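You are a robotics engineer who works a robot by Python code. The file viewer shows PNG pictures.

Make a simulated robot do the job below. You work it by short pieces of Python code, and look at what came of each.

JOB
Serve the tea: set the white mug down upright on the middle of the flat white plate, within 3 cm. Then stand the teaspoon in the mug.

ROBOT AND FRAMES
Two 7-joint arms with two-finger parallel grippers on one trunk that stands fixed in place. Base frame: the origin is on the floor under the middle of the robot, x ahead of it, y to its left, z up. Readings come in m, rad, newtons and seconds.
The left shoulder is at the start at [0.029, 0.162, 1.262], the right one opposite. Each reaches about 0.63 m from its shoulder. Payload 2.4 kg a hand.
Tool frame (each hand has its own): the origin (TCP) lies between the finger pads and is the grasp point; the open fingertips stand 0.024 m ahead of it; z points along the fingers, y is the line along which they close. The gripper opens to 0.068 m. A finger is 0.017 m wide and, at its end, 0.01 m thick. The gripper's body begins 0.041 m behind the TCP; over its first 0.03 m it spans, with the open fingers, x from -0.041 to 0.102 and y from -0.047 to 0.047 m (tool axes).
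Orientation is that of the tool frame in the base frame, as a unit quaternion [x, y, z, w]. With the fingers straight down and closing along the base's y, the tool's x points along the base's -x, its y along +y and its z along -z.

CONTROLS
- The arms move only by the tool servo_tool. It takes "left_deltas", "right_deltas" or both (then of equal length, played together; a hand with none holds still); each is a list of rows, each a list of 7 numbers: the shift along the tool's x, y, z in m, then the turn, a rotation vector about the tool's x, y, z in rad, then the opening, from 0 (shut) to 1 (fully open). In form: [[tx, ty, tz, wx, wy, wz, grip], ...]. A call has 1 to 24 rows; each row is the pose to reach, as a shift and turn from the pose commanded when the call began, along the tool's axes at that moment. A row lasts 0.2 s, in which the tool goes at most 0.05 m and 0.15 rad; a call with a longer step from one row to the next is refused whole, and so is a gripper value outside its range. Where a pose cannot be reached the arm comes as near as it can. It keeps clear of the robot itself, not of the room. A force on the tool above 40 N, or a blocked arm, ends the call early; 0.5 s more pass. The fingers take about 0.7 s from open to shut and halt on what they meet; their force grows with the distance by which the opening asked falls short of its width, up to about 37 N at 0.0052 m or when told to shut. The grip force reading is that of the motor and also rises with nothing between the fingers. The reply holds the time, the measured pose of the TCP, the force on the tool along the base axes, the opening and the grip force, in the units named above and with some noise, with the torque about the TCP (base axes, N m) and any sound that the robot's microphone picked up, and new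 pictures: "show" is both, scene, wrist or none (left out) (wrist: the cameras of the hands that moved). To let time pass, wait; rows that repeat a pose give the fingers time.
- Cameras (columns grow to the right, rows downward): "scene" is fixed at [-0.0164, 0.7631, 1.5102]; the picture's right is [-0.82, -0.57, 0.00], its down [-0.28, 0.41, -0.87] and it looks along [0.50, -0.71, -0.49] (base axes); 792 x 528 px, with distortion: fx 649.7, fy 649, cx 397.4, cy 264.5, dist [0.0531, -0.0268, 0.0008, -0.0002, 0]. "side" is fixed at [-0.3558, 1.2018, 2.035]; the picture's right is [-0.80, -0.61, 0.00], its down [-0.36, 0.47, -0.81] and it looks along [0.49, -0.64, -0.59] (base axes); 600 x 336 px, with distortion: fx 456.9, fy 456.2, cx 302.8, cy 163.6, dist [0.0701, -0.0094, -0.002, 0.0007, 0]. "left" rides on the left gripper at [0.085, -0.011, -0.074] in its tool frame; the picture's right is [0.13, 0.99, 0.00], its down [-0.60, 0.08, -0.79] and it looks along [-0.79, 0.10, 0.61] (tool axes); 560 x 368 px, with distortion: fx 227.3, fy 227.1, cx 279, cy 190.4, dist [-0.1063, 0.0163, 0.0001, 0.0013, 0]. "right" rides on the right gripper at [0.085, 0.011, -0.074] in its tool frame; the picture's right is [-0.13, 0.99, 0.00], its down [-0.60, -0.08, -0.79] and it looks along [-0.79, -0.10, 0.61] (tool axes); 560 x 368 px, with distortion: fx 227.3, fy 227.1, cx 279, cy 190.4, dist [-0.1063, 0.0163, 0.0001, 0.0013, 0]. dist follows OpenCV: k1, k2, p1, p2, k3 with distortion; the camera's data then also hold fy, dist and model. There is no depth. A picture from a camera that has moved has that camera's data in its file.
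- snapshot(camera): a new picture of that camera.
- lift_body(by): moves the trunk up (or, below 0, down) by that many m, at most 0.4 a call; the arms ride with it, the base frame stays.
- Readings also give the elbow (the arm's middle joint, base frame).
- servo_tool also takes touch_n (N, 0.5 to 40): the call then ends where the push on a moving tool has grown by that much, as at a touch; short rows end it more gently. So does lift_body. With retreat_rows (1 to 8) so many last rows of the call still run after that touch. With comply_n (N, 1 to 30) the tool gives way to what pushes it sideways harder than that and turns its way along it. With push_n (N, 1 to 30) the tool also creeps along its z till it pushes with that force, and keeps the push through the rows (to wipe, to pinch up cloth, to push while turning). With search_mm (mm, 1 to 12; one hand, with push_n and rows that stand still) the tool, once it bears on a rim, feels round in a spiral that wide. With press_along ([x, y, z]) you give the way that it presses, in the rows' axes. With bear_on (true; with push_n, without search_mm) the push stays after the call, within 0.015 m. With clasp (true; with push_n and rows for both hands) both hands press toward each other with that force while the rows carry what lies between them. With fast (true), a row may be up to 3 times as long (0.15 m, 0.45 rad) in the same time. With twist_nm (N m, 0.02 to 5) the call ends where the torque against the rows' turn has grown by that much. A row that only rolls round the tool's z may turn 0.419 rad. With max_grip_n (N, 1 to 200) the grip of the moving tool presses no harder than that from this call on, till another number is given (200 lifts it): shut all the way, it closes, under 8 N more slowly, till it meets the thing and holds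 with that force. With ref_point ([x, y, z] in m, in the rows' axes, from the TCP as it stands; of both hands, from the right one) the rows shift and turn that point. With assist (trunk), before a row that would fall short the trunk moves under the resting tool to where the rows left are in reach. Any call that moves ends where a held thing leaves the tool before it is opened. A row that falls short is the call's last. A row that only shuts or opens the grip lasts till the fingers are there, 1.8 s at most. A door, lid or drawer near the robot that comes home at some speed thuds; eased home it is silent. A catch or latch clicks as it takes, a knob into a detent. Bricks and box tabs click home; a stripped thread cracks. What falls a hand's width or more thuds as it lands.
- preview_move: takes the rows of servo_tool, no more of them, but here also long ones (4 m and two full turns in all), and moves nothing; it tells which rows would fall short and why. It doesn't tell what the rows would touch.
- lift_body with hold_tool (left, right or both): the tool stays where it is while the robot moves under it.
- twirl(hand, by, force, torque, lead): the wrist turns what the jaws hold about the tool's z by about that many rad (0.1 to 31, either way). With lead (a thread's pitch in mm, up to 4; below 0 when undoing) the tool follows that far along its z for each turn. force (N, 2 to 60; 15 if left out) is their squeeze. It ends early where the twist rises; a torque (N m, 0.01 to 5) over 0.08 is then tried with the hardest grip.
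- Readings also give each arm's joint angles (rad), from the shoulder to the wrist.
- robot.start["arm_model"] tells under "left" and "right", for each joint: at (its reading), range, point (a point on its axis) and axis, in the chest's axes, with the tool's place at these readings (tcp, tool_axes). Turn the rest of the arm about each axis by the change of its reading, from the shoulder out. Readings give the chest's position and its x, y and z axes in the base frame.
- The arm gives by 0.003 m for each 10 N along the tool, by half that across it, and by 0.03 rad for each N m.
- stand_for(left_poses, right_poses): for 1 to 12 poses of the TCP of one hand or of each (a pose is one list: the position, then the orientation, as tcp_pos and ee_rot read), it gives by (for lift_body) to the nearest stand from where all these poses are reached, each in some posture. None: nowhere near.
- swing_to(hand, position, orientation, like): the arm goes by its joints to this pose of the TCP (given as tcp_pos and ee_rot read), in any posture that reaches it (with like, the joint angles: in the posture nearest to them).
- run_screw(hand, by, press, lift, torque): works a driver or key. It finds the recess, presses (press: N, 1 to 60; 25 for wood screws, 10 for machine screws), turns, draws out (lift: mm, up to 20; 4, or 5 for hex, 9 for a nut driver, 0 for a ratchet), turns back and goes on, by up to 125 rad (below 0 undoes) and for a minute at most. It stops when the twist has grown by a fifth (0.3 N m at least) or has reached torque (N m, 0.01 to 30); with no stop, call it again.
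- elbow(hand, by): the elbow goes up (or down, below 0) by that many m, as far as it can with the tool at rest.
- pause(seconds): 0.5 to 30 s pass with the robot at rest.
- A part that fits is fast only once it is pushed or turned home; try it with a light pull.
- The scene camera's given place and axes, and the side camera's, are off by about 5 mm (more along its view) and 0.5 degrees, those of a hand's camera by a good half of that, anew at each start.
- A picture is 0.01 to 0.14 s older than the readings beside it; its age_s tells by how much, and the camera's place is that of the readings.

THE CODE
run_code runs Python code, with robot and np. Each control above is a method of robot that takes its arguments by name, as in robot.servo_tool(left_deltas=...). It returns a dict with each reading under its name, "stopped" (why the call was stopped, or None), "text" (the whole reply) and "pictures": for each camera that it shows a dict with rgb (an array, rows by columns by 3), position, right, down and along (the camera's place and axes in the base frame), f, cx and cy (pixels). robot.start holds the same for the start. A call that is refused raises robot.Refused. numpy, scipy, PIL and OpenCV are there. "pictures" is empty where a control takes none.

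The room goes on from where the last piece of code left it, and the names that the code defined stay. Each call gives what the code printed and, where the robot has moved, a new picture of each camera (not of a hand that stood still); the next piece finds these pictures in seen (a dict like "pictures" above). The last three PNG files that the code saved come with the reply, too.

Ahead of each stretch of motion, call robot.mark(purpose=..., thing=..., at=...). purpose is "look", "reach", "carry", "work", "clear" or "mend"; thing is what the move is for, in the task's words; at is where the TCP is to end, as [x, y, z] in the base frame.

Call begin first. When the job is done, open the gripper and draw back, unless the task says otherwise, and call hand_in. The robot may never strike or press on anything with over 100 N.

Request:
begin()

```text
The code runs in /workdir/runs/start0.
clock: 0.0
left_tcp_pos: [0.2441, 0.2694, 1.2599]
left_ee_rot: [0.0, 1.0, -0.001, -0.001]
left_wrist_force: [0.3, -0.7, 0.3]
left_ft_torque: [0.01, 0.05, -0.01]
left_grip_width: 0.068
left_gripper_force: 0.0
left_joint angles: [0.108, 2.075, 0.354, 2.032, 2.211, -1.686, 0.574]
left_elbow: [0.0472, 0.3637, 1.3839]
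right_tcp_pos: [0.3276, 0.0126, 1.2657]
right_ee_rot: [0.0, 1.0, -0.001, 0.0]
right_wrist_force: [0.4, 0.4, -0.6]
right_ft_torque: [0.03, 0.02, 0.01]
right_grip_width: 0.0679
right_gripper_force: 0.0
right_joint angles: [1.89, 0.175, -1.218, 1.436, -1.328, 1.993, -1.777]
right_elbow: [0.2572, -0.1796, 1.3352]
trunk travel left (down, up): [-0.475, 0.375]
chest position: [0.0138, 0.0024, 1.2619]
chest axes: [[0.9992, -0.0001, -0.0405], [0.0, 1.0, -0.0018], [0.0405, 0.0018, 0.9992]]
at 0 s; pictures: scene, right, left, side
```

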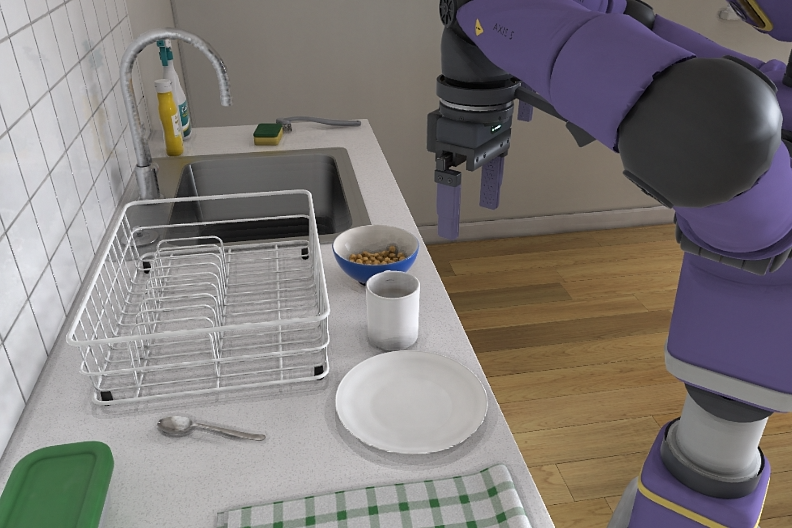

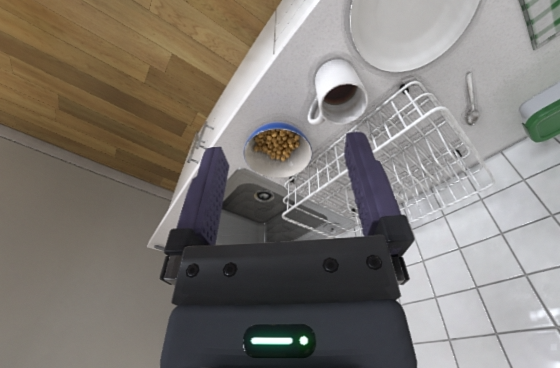

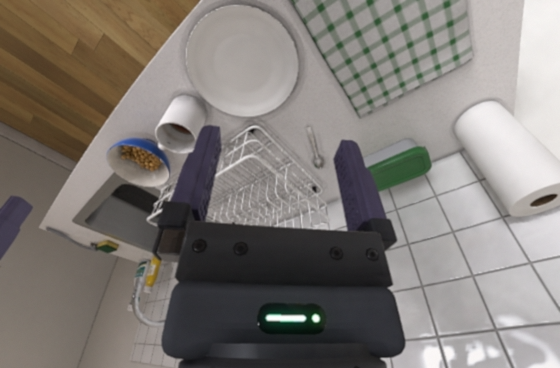

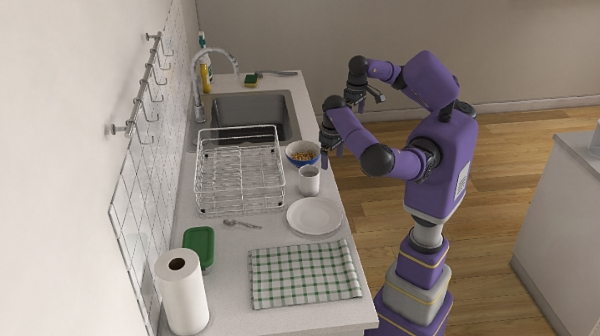

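```python
import cv2, numpy as np
from PIL import Image
S=robot.start
print(S.keys())
for k,p in S['pictures'].items():
    print(k,{a:b for a,b in p.items() if a!='rgb'})
print(S['arm_model'])
def crop(p,box,s,name):
    im=Image.fromarray(p['rgb']).crop(box); im=im.resize((im.width*s,im.height*s),Image.BICUBIC); im.save(name)
P0=S['pictures']
crop(P0['scene'],(310,210,510,470),4,'a.png')
crop(P0['right'],(230,0,510,190),4,'b.png')
crop(P0['left'],(90,0,370,200),4,'c.png')
```

```text
dict_keys(['stopped', 'text', 'clock', 'left_tcp_pos', 'left_ee_rot', 'left_wrist_force', 'left_ft_torque', 'left_grip_width', 'left_gripper_force', 'left_joint angles', 'left_elbow', 'right_tcp_pos', 'right_ee_rot', 'right_wrist_force', 'right_ft_torque', 'right_grip_width', 'right_gripper_force', 'right_joint angles', 'right_elbow', 'trunk travel left (down, up)', 'chest position', 'chest axes', 'pictures', 'arm_model'])
scene {'position': array([-0.0164,  0.7631,  1.5102]), 'right': array([-0.8215, -0.5702,  0.    ]), 'down': array([-0.2814,  0.4054, -0.8698]), 'along': array([ 0.4959, -0.7145, -0.4935]), 'f': 649.7, 'cx': 397.4, 'cy': 264.5, 'fy': 649.0, 'dist': array([ 0.0531, -0.0268,  0.0008, -0.0002,  0.    ]), 'model': 'radial', 'age_s': 0.029}
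right {'position': array([0.2423, 0.0254, 1.3396]), 'right': array([ 1.303e-01,  9.915e-01, -8.000e-04]), 'down': array([ 0.6053, -0.0788,  0.7921]), 'along': array([ 0.7852, -0.1037, -0.6104]), 'f': 227.3, 'cx': 279.0, 'cy': 190.4, 'fy': 227.1, 'dist': array([-1.063e-01,  1.630e-02,  1.000e-04,  1.300e-03,  0.000e+00]), 'model': 'radial', 'age_s': 0.025}
left {'position': array([0.1593, 0.258 , 1.3345]), 'right': array([-0.129 ,  0.9916, -0.0024]), 'down': array([0.6048, 0.0806, 0.7923]), 'along': array([ 0.7859,  0.1008, -0.6102]), 'f': 227.3, 'cx': 279.0, 'cy': 190.4, 'fy': 227.1, 'dist': array([-1.063e-01,  1.630e-02,  1.000e-04,  1.300e-03,  0.000e+00]), 'model': 'radial', 'age_s': 0.018}
side {'position': array([-0.3558,  1.2018,  2.035 ]), 'right': array([-0.7961, -0.6051,  0.    ]), 'down': array([-0.3569,  0.4695, -0.8076]), 'along': array([ 0.4887, -0.6429, -0.5898]), 'f': 456.9, 'cx': 302.8, 'cy': 163.6, 'fy': 456.2, 'dist': array([ 0.0701, -0.0094, -0.002 ,  0.0007,  0.    ]), 'model': 'radial', 'age_s': 0.037}
{'left': {'at': [0.10751, 2.0752, 0.3536, 2.03156, 2.21168, -1.68512, 0.57352], 'range': [[-1.15192, 2.96706], [-0.40143, 2.56563], [-2.56563, 2.56563], [0.03491, 2.51327], [-2.86234, 2.86234], [-2.00713, 2.00713], [-3.00197, 3.00197]], 'point': [[0.0152, 0.0988, 0.0004], [0.0152, 0.1599, 0.0005], [0.0113, 0.2227, 0.0351], [0.0259, 0.3647, 0.1264], [0.0936, 0.3451, 0.1529], [0.2181, 0.2641, 0.1752], [0.2205, 0.2643, 0.1203]], 'axis': [[0.0001, -1.0, -0.0018], [0.9938, -0.0001, 0.111], [0.0537, -0.8745, -0.482], [0.4354, 0.4549, -0.7769], [-0.8288, 0.5395, -0.1486], [-0.5421, -0.8399, -0.026], [-0.0434, -0.003, 0.9991]], 'slides': [False, False, False, False, False, False, False], 'tcp': [0.2253, 0.2646, 0.0094], 'tool_axes': [[-0.9991, 0.0001, -0.0434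], [-0.0001, 1.0, 0.003], [0.0434, 0.003, -0.9991]]}, 'right': {'at': [1.88967, 0.17383, -1.21841, 1.43693, -1.32889, 1.99299, -1.77709], 'range': [[-1.15192, 2.96706], [-0.40143, 2.56563], [-2.56563, 2.56563], [0.03491, 2.51327], [-2.86234, 2.86234], [-2.00713, 2.00713], [-3.00197, 3.00197]], 'point': [[0.0152, -0.1034, 0.0], [0.0152, -0.1646, -0.0001], [0.0822, -0.177, 0.0223], [0.2398, -0.1818, 0.0845], [0.2758, -0.1265, 0.1208], [0.3012, 0.0074, 0.1837], [0.3036, 0.0075, 0.1288]], 'axis': [[0.0001, -1.0, -0.0018], [0.317, 0.0018, -0.9484], [0.9341, -0.1734, 0.3119], [-0.3541, -0.3415, 0.8706], [0.1688, 0.8923, 0.4187], [-0.9779, 0.2048, -0.0422], [0.0434, 0.0014, -0.9991]], 'slides': [False, False, False, False, False, False, False], 'tcp': [0.3084, 0.0077, 0.0179], 'tool_axes': [[-0.9991, 0.0, -0.0434], [-0.0001, 1.0, 0.0014], [0.0434, 0.0014, -0.9991]]}}
at 0 s; pictures: a.png, b.png, c.png
```

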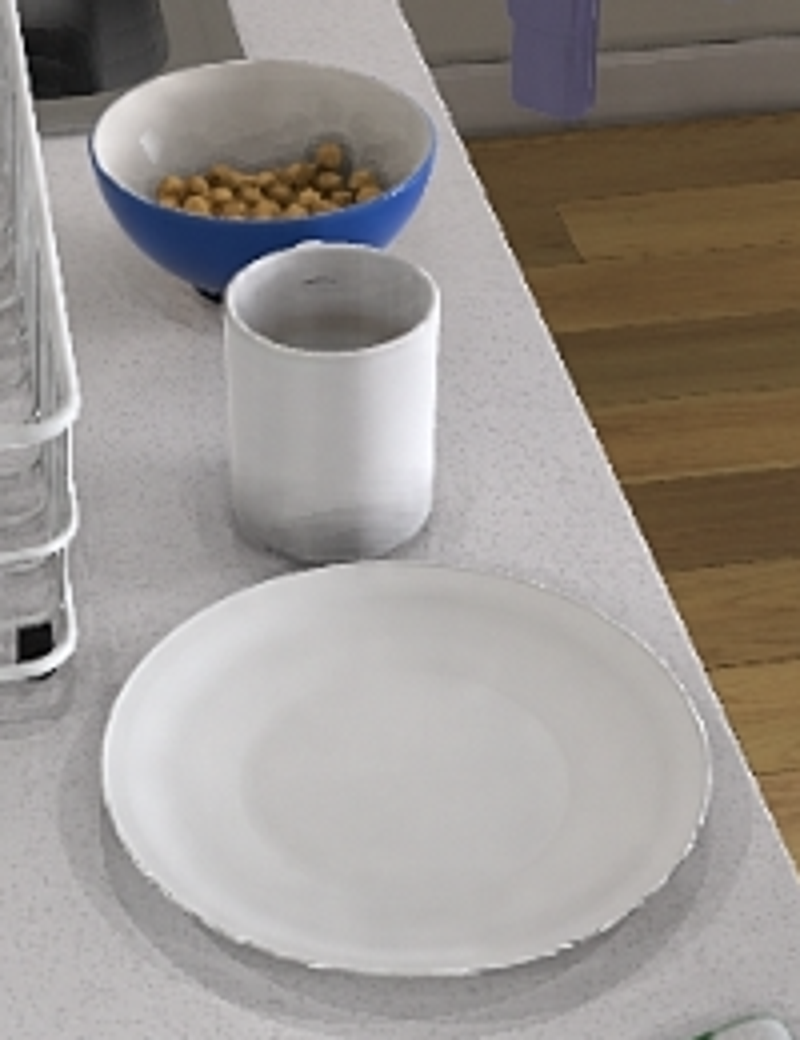

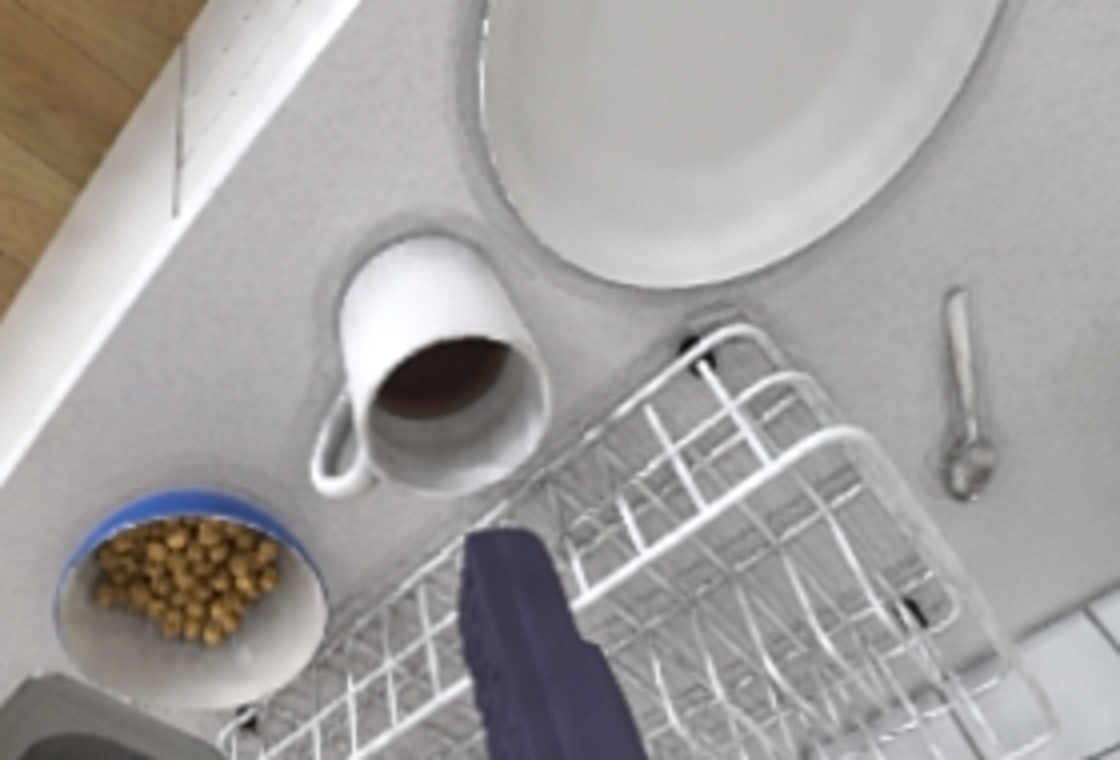

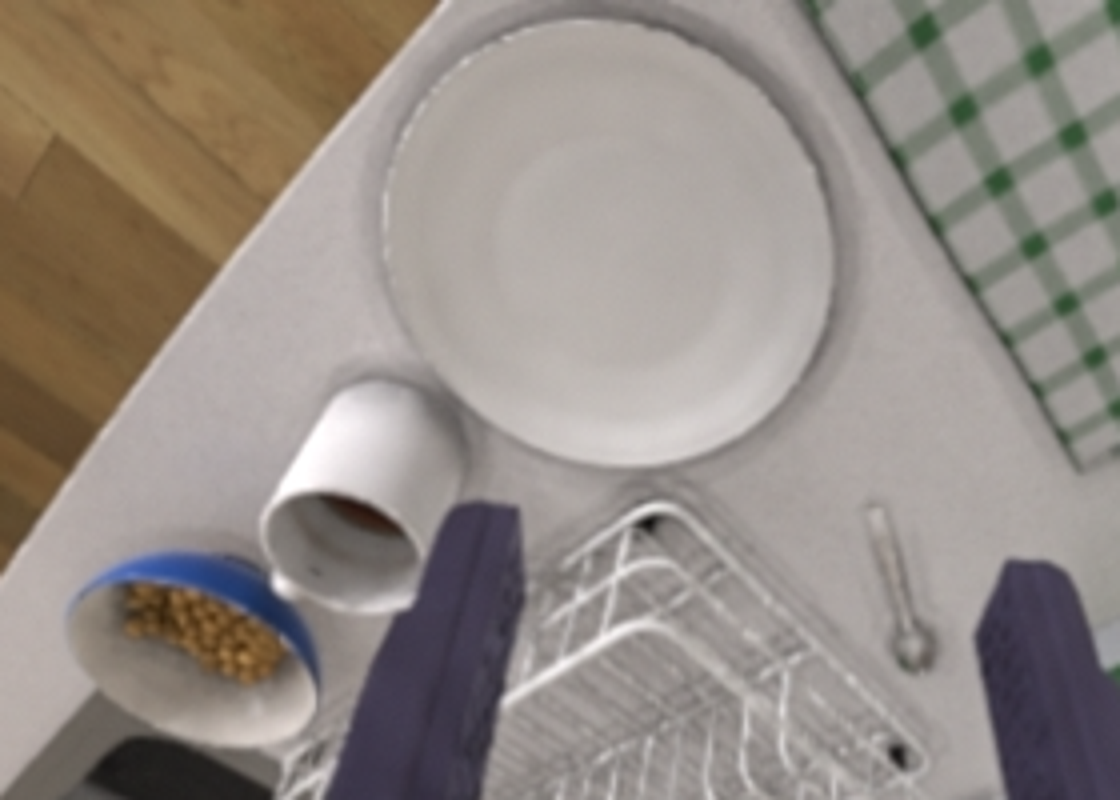

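```python
from scipy.spatial.transform import Rotation as Rot
from scipy.optimize import least_squares
np.set_printoptions(precision=4,suppress=True)
def K(p): return np.array([[p['f'],0,p['cx']],[0,p['fy'],p['cy']],[0,0,1.]])
def Rc(p): return np.array([p['right'],p['down'],p['along']])
def ray(p,uv):
    uv=np.array(uv,float).reshape(-1,1,2)
    n=cv2.undistortPointsIter(uv,K(p),np.array(p['dist'],float),None,None,(3,100,1e-10)).reshape(-1,2)
    d=np.c_[n,np.ones(len(n))]@Rc(p)
    return d/np.linalg.norm(d,axis=1,keepdims=True)
def proj(p,X):
    X=(np.array(X,float).reshape(-1,3)-p['position'])@Rc(p).T
    return cv2.projectPoints(X,np.zeros(3),np.zeros(3),K(p),np.array(p['dist'],float))[0].reshape(-1,2)
def onz(p,uv,z):
    d=ray(p,uv); t=(z-p['position'][2])/d[:,2]
    return p['position']+d*t[:,None]
def tri(obs):
    A=np.zeros((3,3));b=np.zeros(3)
    for p,uv in obs:
        d=ray(p,uv)[0];M=np.eye(3)-np.outer(d,d);A+=M;b+=M@p['position']
    X=np.linalg.solve(A,b)
    return X,[ (proj(p,X)[0]-uv).round(1) for p,uv in obs]
def cu(box,s,pts): return (np.array(pts,float)+.5)/s-.5+np.array(box[:2])
A=lambda pts:cu((310,210),4,pts);B=lambda pts:cu((230,0),4,pts);C=lambda pts:cu((90,0),4,pts)
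def fitcirc(obs,x0):
    def f(x):
        r=[]
        for p,uv in obs:
            Q=onz(p,uv,x[2]); r+=list(np.hypot(Q[:,0]-x[0],Q[:,1]-x[1])-x[3])
        return np.array(r)
    s=least_squares(f,x0);return s.x,np.abs(s.fun).max()
mug=[(P0['scene'],A([(223,298),(250,262),(290,247),(370,246),(415,262),(441,298),(420,335),(380,351),(330,357),(270,348),(238,328)])),
(P0['right'],B([(362,425),(375,385),(410,350),(470,333),(520,342),(548,385),(545,430),(510,472),(450,495),(400,487),(370,460)])),
(P0['left'],C([(261,530),(275,502),(320,487),(375,497),(412,530),(400,608),(360,614),(310,598),(275,565)]))]
print('mug',fitcirc(mug,[.35,.15,1,.04]))
pl=[(P0['scene'],A([(102,765),(130,680),(200,610),(300,568),(385,559),(500,572),(600,615),(680,690),(712,775),(680,865),(600,930),(500,966),(410,975),(300,964),(200,922),(130,850)])),
(P0['right'],B([(484,20),(480,100),(500,185),(560,255),(660,288),(760,268),(870,195),(950,95),(998,10)])),
(P0['left'],C([(385,215),(410,120),(480,50),(590,17),(700,42),(790,120),(835,250),(810,360),(740,435),(630,467),(520,440),(440,380),(398,300)]))]
print('plate',fitcirc(pl,[.3,.25,.9,.1]))
for o in pl: 
    print([fitcirc([o],[.3,.25,.9,.1])[0]])
crop(P0['scene'],(140,395,280,465),8,'a.png')
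crop(P0['right'],(440,55,510,135),10,'b.png')
crop(P0['left'],(280,110,350,180),10,'c.png')
```

```text
mug (array([0.4468, 0.1025, 1.0173, 0.0381]), np.float64(0.008975386854597853))
plate (array([0.3406, 0.2153, 0.9404, 0.098 ]), np.float64(0.0058968198414321715))
[array([-0.0164,  0.7631,  1.5102,  0.    ])]
[array([0.2423, 0.0254, 1.3396, 0.    ])]
[array([0.1593, 0.258 , 1.3345, 0.    ])]
at 0 s; pictures: a.png, b.png, c.png
```

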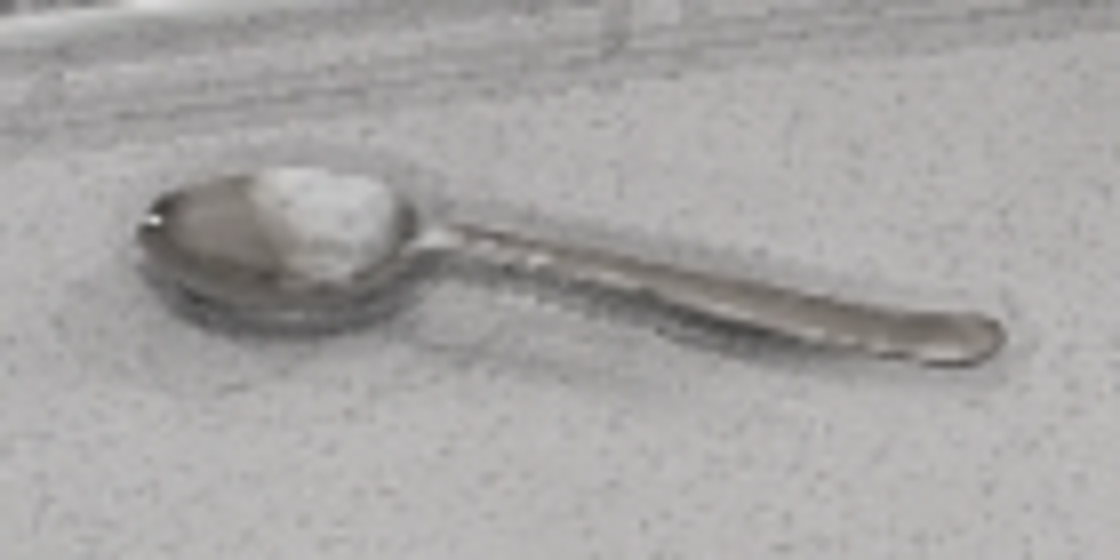

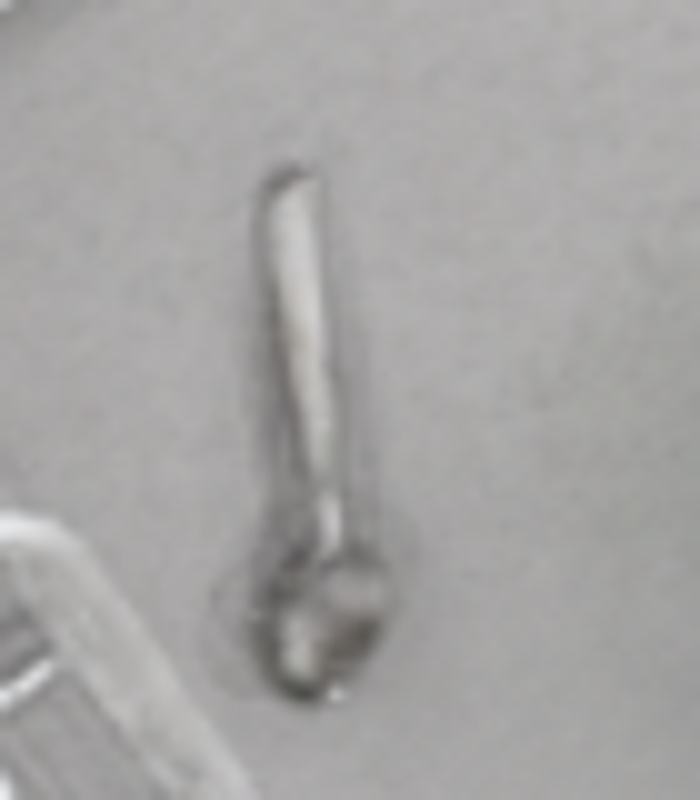

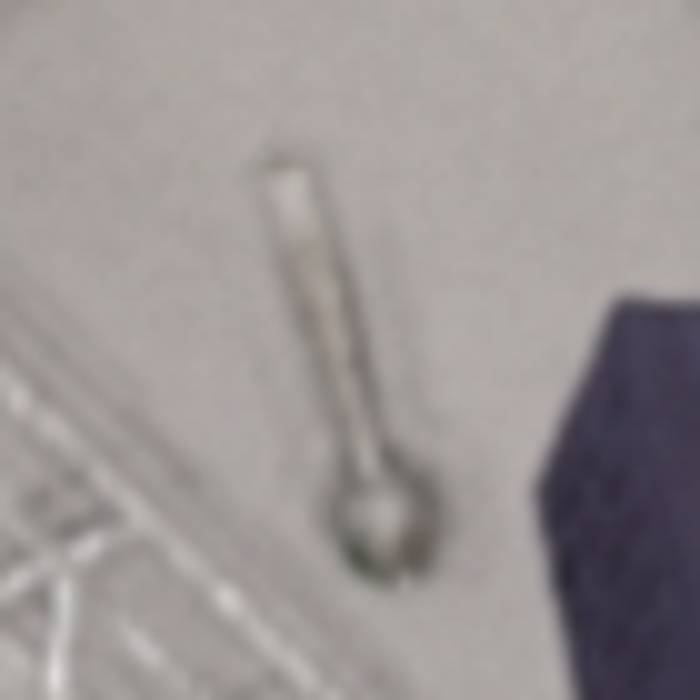

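```python
th=np.linspace(0,2*np.pi,721)
def circ(x): return np.c_[x[0]+x[3]*np.cos(th),x[1]+x[3]*np.sin(th),np.full_like(th,x[2])]
def cres(p,uv,x):
    c=proj(p,circ(x)).astype(np.float32)
    return [cv2.pointPolygonTest(c.reshape(-1,1,2),(float(u),float(v)),True) for u,v in uv]
def cres(p,uv,x):
    c=proj(p,circ(x));r=[]
    for q in uv:
        i=np.argmin(((c[:-1]-q)**2).sum(1));t=c[(i+1)%720]-c[(i-1)%720];t/=np.linalg.norm(t)
        r.append(t[0]*(q[1]-c[i,1])-t[1]*(q[0]-c[i,0]))
    return r
def fitc(obs,x0):
    s=least_squares(lambda x:np.concatenate([cres(p,uv,x) for p,uv in obs]),x0,diff_step=1e-4);return s.x,np.abs(s.fun).max(),s.fun.std()
for nm,o,x0 in(('mug',mug,[.447,.1,1.017,.038]),('pl',pl,[.34,.215,.94,.098])):
    print(nm,fitc(o,x0))
    for i,j in((0,1),(0,2),(1,2)): print('  ',i,j,fitc([o[i],o[j]],x0))
sa=lambda p:cu((140,395),8,[p])[0];sb=lambda p:cu((440,55),10,[p])[0];sc=lambda p:cu((280,110),10,[p])[0]
print('end',tri([(P0['scene'],sa((1005,338))),(P0['right'],sb((288,168))),(P0['left'],sc((282,158)))]))
print('neck',tri([(P0['scene'],sa((415,238))),(P0['right'],sb((330,550))),(P0['left'],sc((370,465)))]))
print('tip',tri([(P0['scene'],sa((140,228))),(P0['right'],sb((322,700))),(P0['left'],sc((395,585)))]))
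print('rackfoot',tri([(P0['scene'],(319,371)),(P0['right'],B([(698,355)])[0]),(P0['left'],C([(648,522)])[0])]))
print('rackfoot2',tri([(P0['scene'],(106,397)),(P0['right'],B([(908,612)])[0]),(P0['left'],C([(897,754)])[0])]))
print('racktop',tri([(P0['scene'],(326,316)),(P0['right'],B([(845,432)])[0]),(P0['left'],C([(648,622)])[0])]))
print('towel',tri([(P0['scene'],(218,513)),(P0['left'],C([(1082,472)])[0]),(P0['side'],(248,250))]))
```

```text
mug (array([0.4489, 0.1018, 1.0157, 0.0381]), np.float64(4.211094477402946), np.float64(1.971389281705639))
   0 1 (array([0.4506, 0.1013, 1.0171, 0.0383]), np.float64(1.55869411871418), np.float64(0.9075693710040589))
   0 2 (array([0.4414, 0.1098, 1.0228, 0.039 ]), np.float64(4.39988037574951), np.float64(2.0628614698344707))
   1 2 (array([0.4533, 0.1024, 1.0064, 0.0384]), np.float64(2.3893193710840523), np.float64(1.4252920031362113))
pl (array([0.341 , 0.2155, 0.94  , 0.0983]), np.float64(2.6786138519411686), np.float64(1.337604410766821))
   0 1 (array([0.3424, 0.2149, 0.9399, 0.0986]), np.float64(1.89915859322964), np.float64(0.8523748602777513))
   0 2 (array([0.3396, 0.2173, 0.9423, 0.0979]), np.float64(2.8832007565244497), np.float64(1.3849595726074457))
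   1 2 (array([0.3413, 0.2165, 0.9342, 0.0988]), np.float64(1.789640776130483), np.float64(0.9209915927001103))
end (array([0.4588, 0.3613, 0.919 ]), [array([2.8, 2.2]), array([-0.5,  0. ]), array([0.5, 2.1])])
neck (array([0.5416, 0.4037, 0.9278]), [array([3.7, 2.8]), array([-1.2, -0.1]), array([1.1, 2.5])])
tip (array([0.5843, 0.4236, 0.925 ]), [array([3.1, 1.4]), array([-1.7, -0.3]), array([1.6, 2. ])])
rackfoot (array([0.4793, 0.2369, 0.9303]), [array([1.5, 2.2]), array([ 0.2, -0.5]), array([-0.4,  2. ])])
rackfoot2 (array([0.6769, 0.4316, 0.9233]), [array([4. , 4.2]), array([-1., -0.]), array([0.9, 2.7])])
racktop (array([0.4511, 0.2462, 1.0394]), [array([1.7, 1.8]), array([-0.6, -1.3]), array([0.4, 3. ])])
towel (array([0.4256, 0.4709, 0.9117]), [array([0.9, 3.6]), array([-0.3,  1.6]), array([ 0.4, -0.3])])
at 0 s; pictures: none, as the robot has not moved
```

```python
from PIL import ImageDraw
def pose(r,h): return np.array(r[h+'_tcp_pos']),Rot.from_quat(r[h+'_ee_rot'])
def tips(r,h):
    p,R=pose(r,h);w=r[h+'_grip_width']/2
    out=[]
    for s in(-1,1):
        out.append(p+R.apply([[x,s*y,.024] for x,y in((-.0085,w),(.0085,w),(.0085,w+.01),(-.0085,w+.01),(-.0085,w))]))
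    return out
def over(p,box,s,name,lines=(),pts=()):
    im=Image.fromarray(p['rgb']).crop(box); im=im.resize((im.width*s,im.height*s),Image.BICUBIC);d=ImageDraw.Draw(im)
    f=lambda X:[tuple(q) for q in (proj(p,X)-np.array(box[:2])+.5)*s-.5]
    for L in lines: d.line(f(L),fill=(255,0,0),width=1)
    for X in pts:
        u,v=f(X)[0]; d.ellipse((u-3,v-3,u+3,v+3),outline=(0,255,0))
    im.save(name)
over(P0['scene'],(420,90,550,250),6,'a.png',tips(S,'left')+tips(S,'right'))
over(P0['left'],(110,80,400,230),4,'b.png',tips(S,'left')+[circ([.449,.102,1.016,.038])])
over(P0['right'],(295,45,385,150),9,'c.png',tips(S,'right')+[circ([.449,.102,1.016,.038]),circ([.449,.102,.92,.038]),circ([.449,.102,.965,.034])])
```

```text
at 0 s; pictures: a.png, b.png, c.png
```

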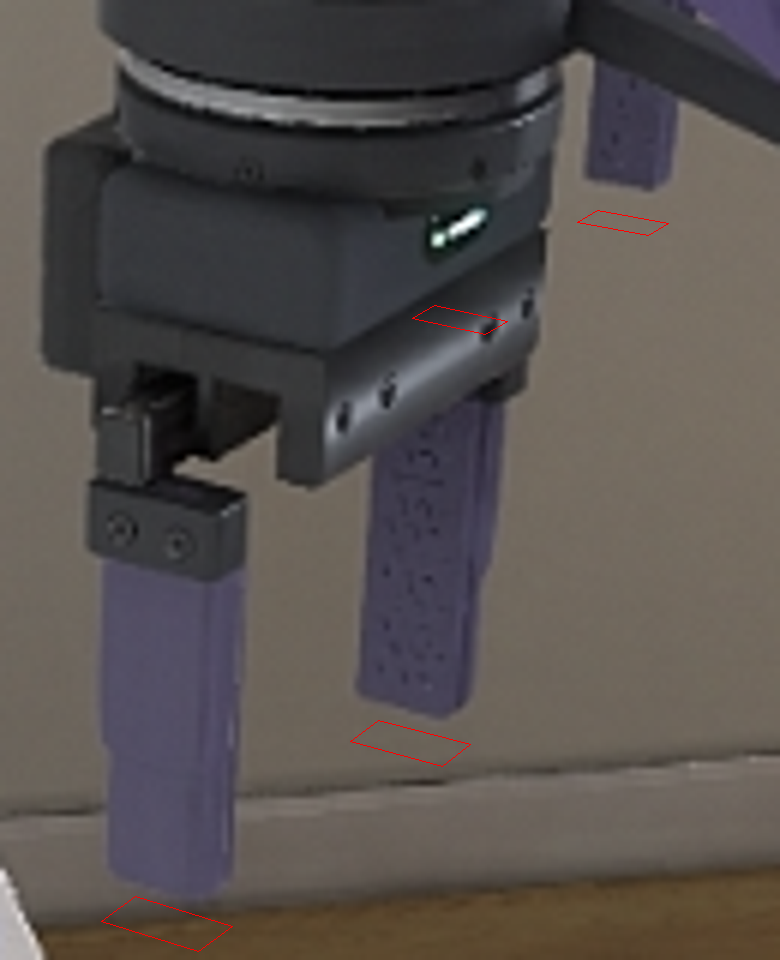

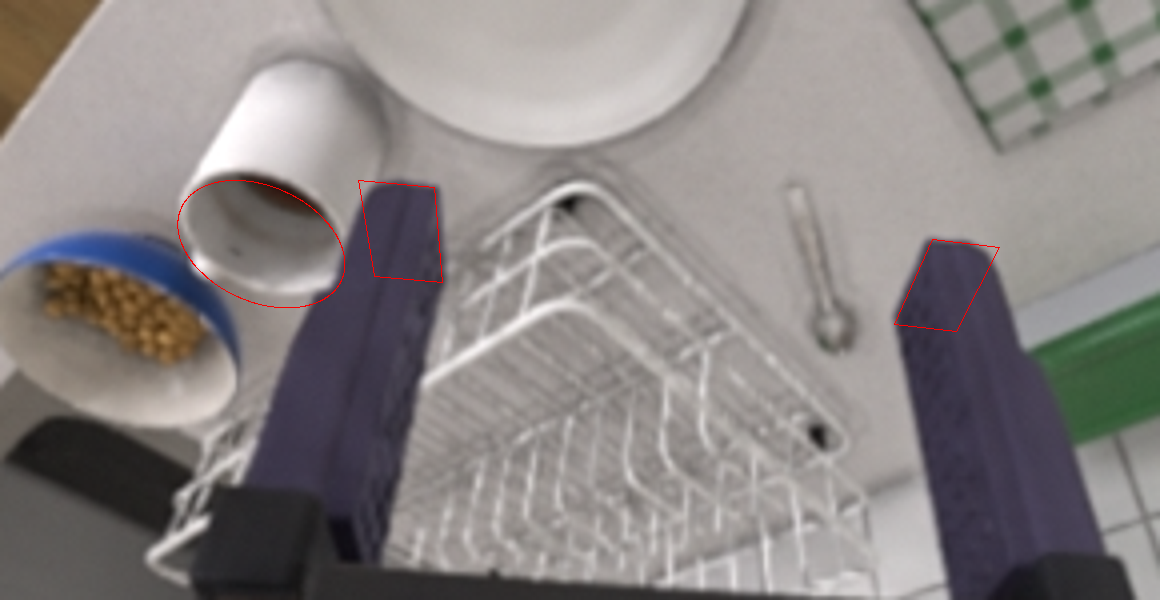

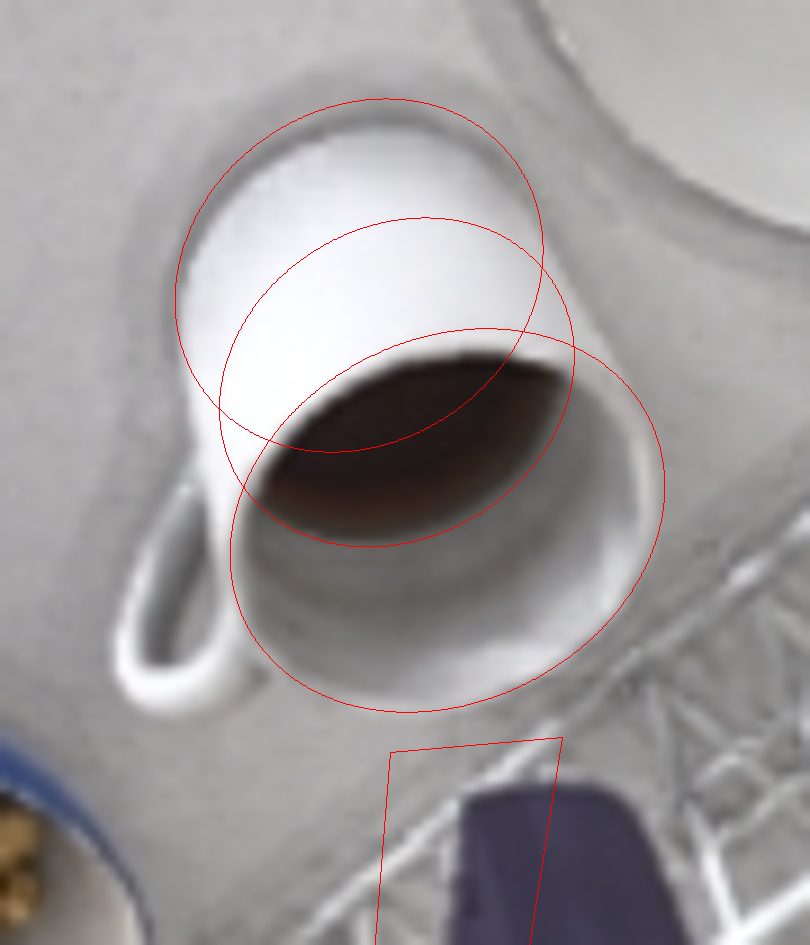

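```python
def adj(p,x,hand=None):
    q=dict(p);Rm=Rc(p);q['position']=p['position']+x[:3]@Rm
    R2=Rot.from_rotvec(x[3:]).as_matrix()@Rm
    q['right'],q['down'],q['along']=R2;return q
ptobs={
'end':{'scene':sa((1005,338)),'right':sb((288,168)),'left':sc((282,158))},
'neck':{'scene':sa((415,238)),'right':sb((330,550)),'left':sc((370,465))},
'tip':{'scene':sa((140,228)),'right':sb((322,700)),'left':sc((395,585))},
'f1':{'scene':(319,371),'right':B([(698,355)])[0],'left':C([(648,522)])[0]},
'f2':{'scene':(106,397),'right':B([(908,612)])[0],'left':C([(897,754)])[0]},
}
X0={k:tri([(P0[c],np.array(u,float)) for c,u in v.items()])[0] for k,v in ptobs.items()}
tl=tips(S,'left');tr=tips(S,'right')
known=[]
for X,d in((tl[0][:4].mean(0),(0,-7)),(tl[1][:4].mean(0),(0,-7.2)),(tr[0][:4].mean(0),(.7,-7.1))):
    known.append(('scene',X,proj(P0['scene'],X)[0]+d))
cams=['scene','right','left']
def unpack(x):
    cs={c:adj(P0[c],x[6*i:6*i+6]) for i,c in enumerate(cams)}
    return cs,x[18:22],x[22:26],{k:x[26+3*i:29+3*i] for i,k in enumerate(ptobs)}
def f(x):
    cs,m,pp,X=unpack(x);r=[]
    r+=list(x[:3]/[.004,.004,.007])+list(x[3:6]/.007)
    for i in(6,12): r+=list(x[i:i+3]/.002)+list(x[i+3:i+6]/.005)
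    for c,(p,uv) in zip(cams,mug): r+=list(np.array(cres(cs[c],uv,m))/.7)
    for c,(p,uv) in zip(cams,pl): r+=list(np.array(cres(cs[c],uv,pp))/.7)
    for k,v in ptobs.items():
        for c,u in v.items(): r+=list((proj(cs[c],X[k])[0]-u)/.7)
    for c,Xk,u in known: r+=list((proj(cs[c],Xk)[0]-u)/1.)
    return np.array(r)
x0=np.r_[np.zeros(18),[.449,.102,1.016,.038],[.341,.215,.94,.098],np.concatenate([X0[k] for k in ptobs])]
def jac(f,x,e=1e-5):
    f0=f(x);return np.array([(f(x+e*np.eye(len(x))[i])-f0)/e for i in range(len(x))]).T
s=least_squares(f,x0,jac=lambda x:jac(f,x))
cs,m,pp,X=unpack(s.x);print(s.x[:18].reshape(3,6),m,pp,X,s.fun.std(),np.abs(s.fun).max())
print(np.sqrt(np.diag(np.linalg.inv(s.jac.T@s.jac))))
camadj={c:s.x[6*i:6*i+6] for i,c in enumerate(cams)}
over(cs['scene'],(350,255,440,360),9,'a.png',[circ(m),circ([m[0],m[1],.91,m[3]])])
over(cs['right'],(295,45,385,150),9,'c.png',[circ(m),circ([m[0],m[1],.91,m[3]]),circ([m[0],m[1],.955,.034])])
print('handle',onz(cs['right'],cu((295,45),9,[(150,695),(165,700)]),m[2]-.015))
print('rack top',tri([(cs['scene'],np.array((326,316))),(cs['right'],B([(845,432)])[0]),(cs['left'],C([(648,622)])[0])]))
print('rack rail',onz(cs['right'],B([(845,432),(700,515),(580,605),(360,755)]),1.03), onz(cs['scene'],[(328,312),(310,193),(70,338)],1.03))
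print('edge',onz(cs['scene'],[(368,120),(430,255),(490,385),(552,525)],.91))
print('bowl',onz(cs['scene'],[(333,247),(418,247),(375,225),(375,265)],.97))
```

```text
[[ 0.0011  0.001   0.0057  0.0092  0.0009  0.0038]
 [-0.0012 -0.0017 -0.0018 -0.0045  0.0082 -0.0024]
 [-0.001   0.0009 -0.0027  0.0024 -0.0044  0.0015]] [0.4522 0.0999 1.0052 0.0388] [0.3415 0.2154 0.9309 0.0989] {'end': array([0.46  , 0.3628, 0.9119]), 'neck': array([0.5438, 0.4057, 0.9209]), 'tip': array([0.5863, 0.4259, 0.9172]), 'f1': array([0.4814, 0.2369, 0.9216]), 'f2': array([0.6809, 0.4332, 0.9162])} 0.6790759908290852 1.643363314666611
[0.0021 0.002  0.0048 0.0031 0.0032 0.0032 0.0018 0.0015 0.0016 0.0037
 0.004  0.0033 0.0016 0.0016 0.0014 0.0034 0.0035 0.0033 0.0022 0.002
 0.0026 0.0004 0.0017 0.0017 0.003  0.0007 0.0027 0.0021 0.0036 0.0034
 0.0023 0.0038 0.0038 0.0025 0.0039 0.0028 0.002  0.0036 0.0048 0.0027
 0.0042]
handle [[0.4906 0.0471 0.9902]
 [0.4922 0.0501 0.9902]]
rack top (array([0.4529, 0.2466, 1.0328]), [array([-0.2, -0.9]), array([-0.6, -0.9]), array([0.7, 0.3])])
rack rail [[0.4566 0.2504 1.03  ]
 [0.4928 0.2015 1.03  ]
 [0.5394 0.1589 1.03  ]
 [0.6381 0.0577 1.03  ]] [[ 0.4579  0.2366  1.03  ]
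 [ 0.7305 -0.0362  1.03  ]
 [ 0.6767  0.4571  1.03  ]]
edge [[ 1.1331 -0.7364  0.91  ]
 [ 0.5433 -0.1506  0.91  ]
 [ 0.2776  0.1131  0.91  ]
 [ 0.1168  0.2767  0.91  ]]
bowl [[ 0.6391  0.0135  0.97  ]
 [ 0.5193 -0.0711  0.97  ]
 [ 0.6305 -0.0963  0.97  ]
 [ 0.543   0.0215  0.97  ]]
at 0 s; pictures: a.png, c.png
```

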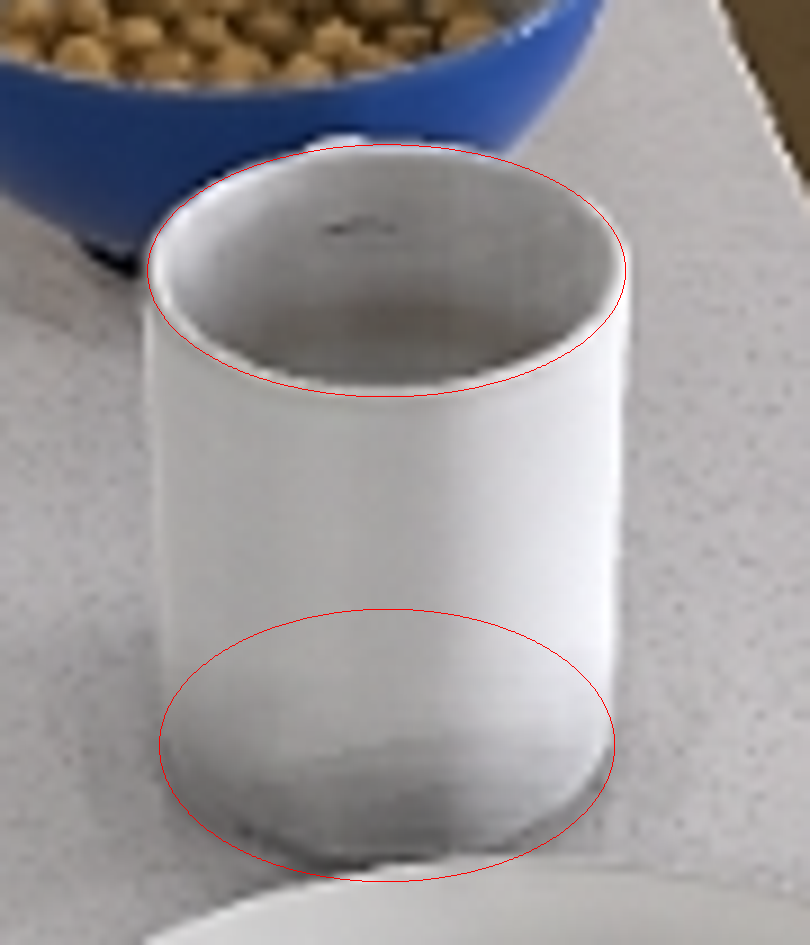

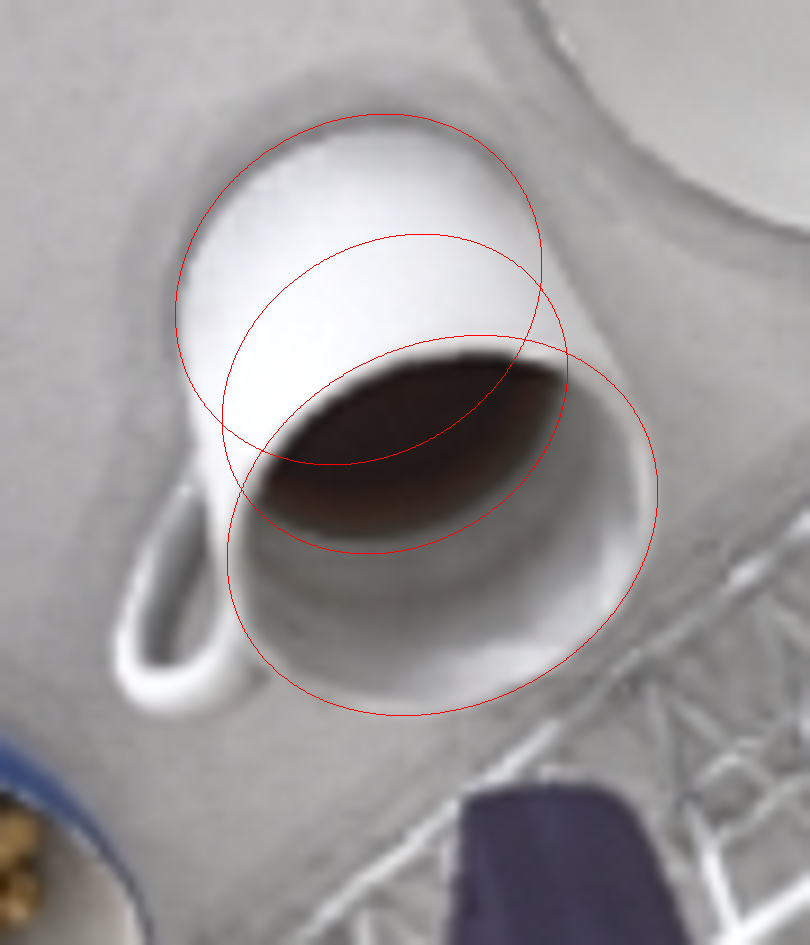

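```python
def ori(yaw,tilt=0,flip=False):
    # yaw: azimuth u (deg) of tool -x at tilt 0; tilt>0: fingers point toward u
    R=Rot.from_euler('z',yaw,degrees=True)*Rot.from_euler('y',-tilt,degrees=True)*Rot.from_quat([0,1,0,0])
    return R*Rot.from_euler('z',np.pi) if flip else R
def pl7(p,R): return [float(v) for v in list(p)+list(R.as_quat())]
def U(a): return np.array([np.cos(np.radians(a)),np.sin(np.radians(a)),0])
print(ori(26,30).as_matrix())
mg=np.array([.452,.1,1.0])+.037*U(128); pg=np.array([.3415,.2154,1.005])+.037*U(128)
def sf(ps):
    r=robot.stand_for(left_poses=ps); return r['text']
print(sf([pl7(mg,ori(38)),pl7(pg,ori(38)),pl7(mg+[0,0,.06],ori(38))]))
sg=np.array([.476,.371,.935])
for fl in(False,True):
  for a in(0,10,20,30,40,50):
    R=ori(26.5,a,fl); p=np.array([.476,.371,.913])-R.apply([0,0,.024])
    print(fl,a,sf([pl7(p,R)]))
```

```text
[[-0.7784 -0.4384  0.4494]
 [-0.3796  0.8988  0.2192]
 [-0.5     0.     -0.866 ]]
by: -0.1
False 0 by: None
False 10 by: None
False 20 by: -0.2
False 30 by: -0.2
False 40 by: -0.2
False 50 by: -0.1
True 0 by: None
True 10 by: None
True 20 by: -0.2
True 30 by: -0.2
True 40 by: -0.2
True 50 by: -0.1
at 0 s; pictures: scene, side
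```

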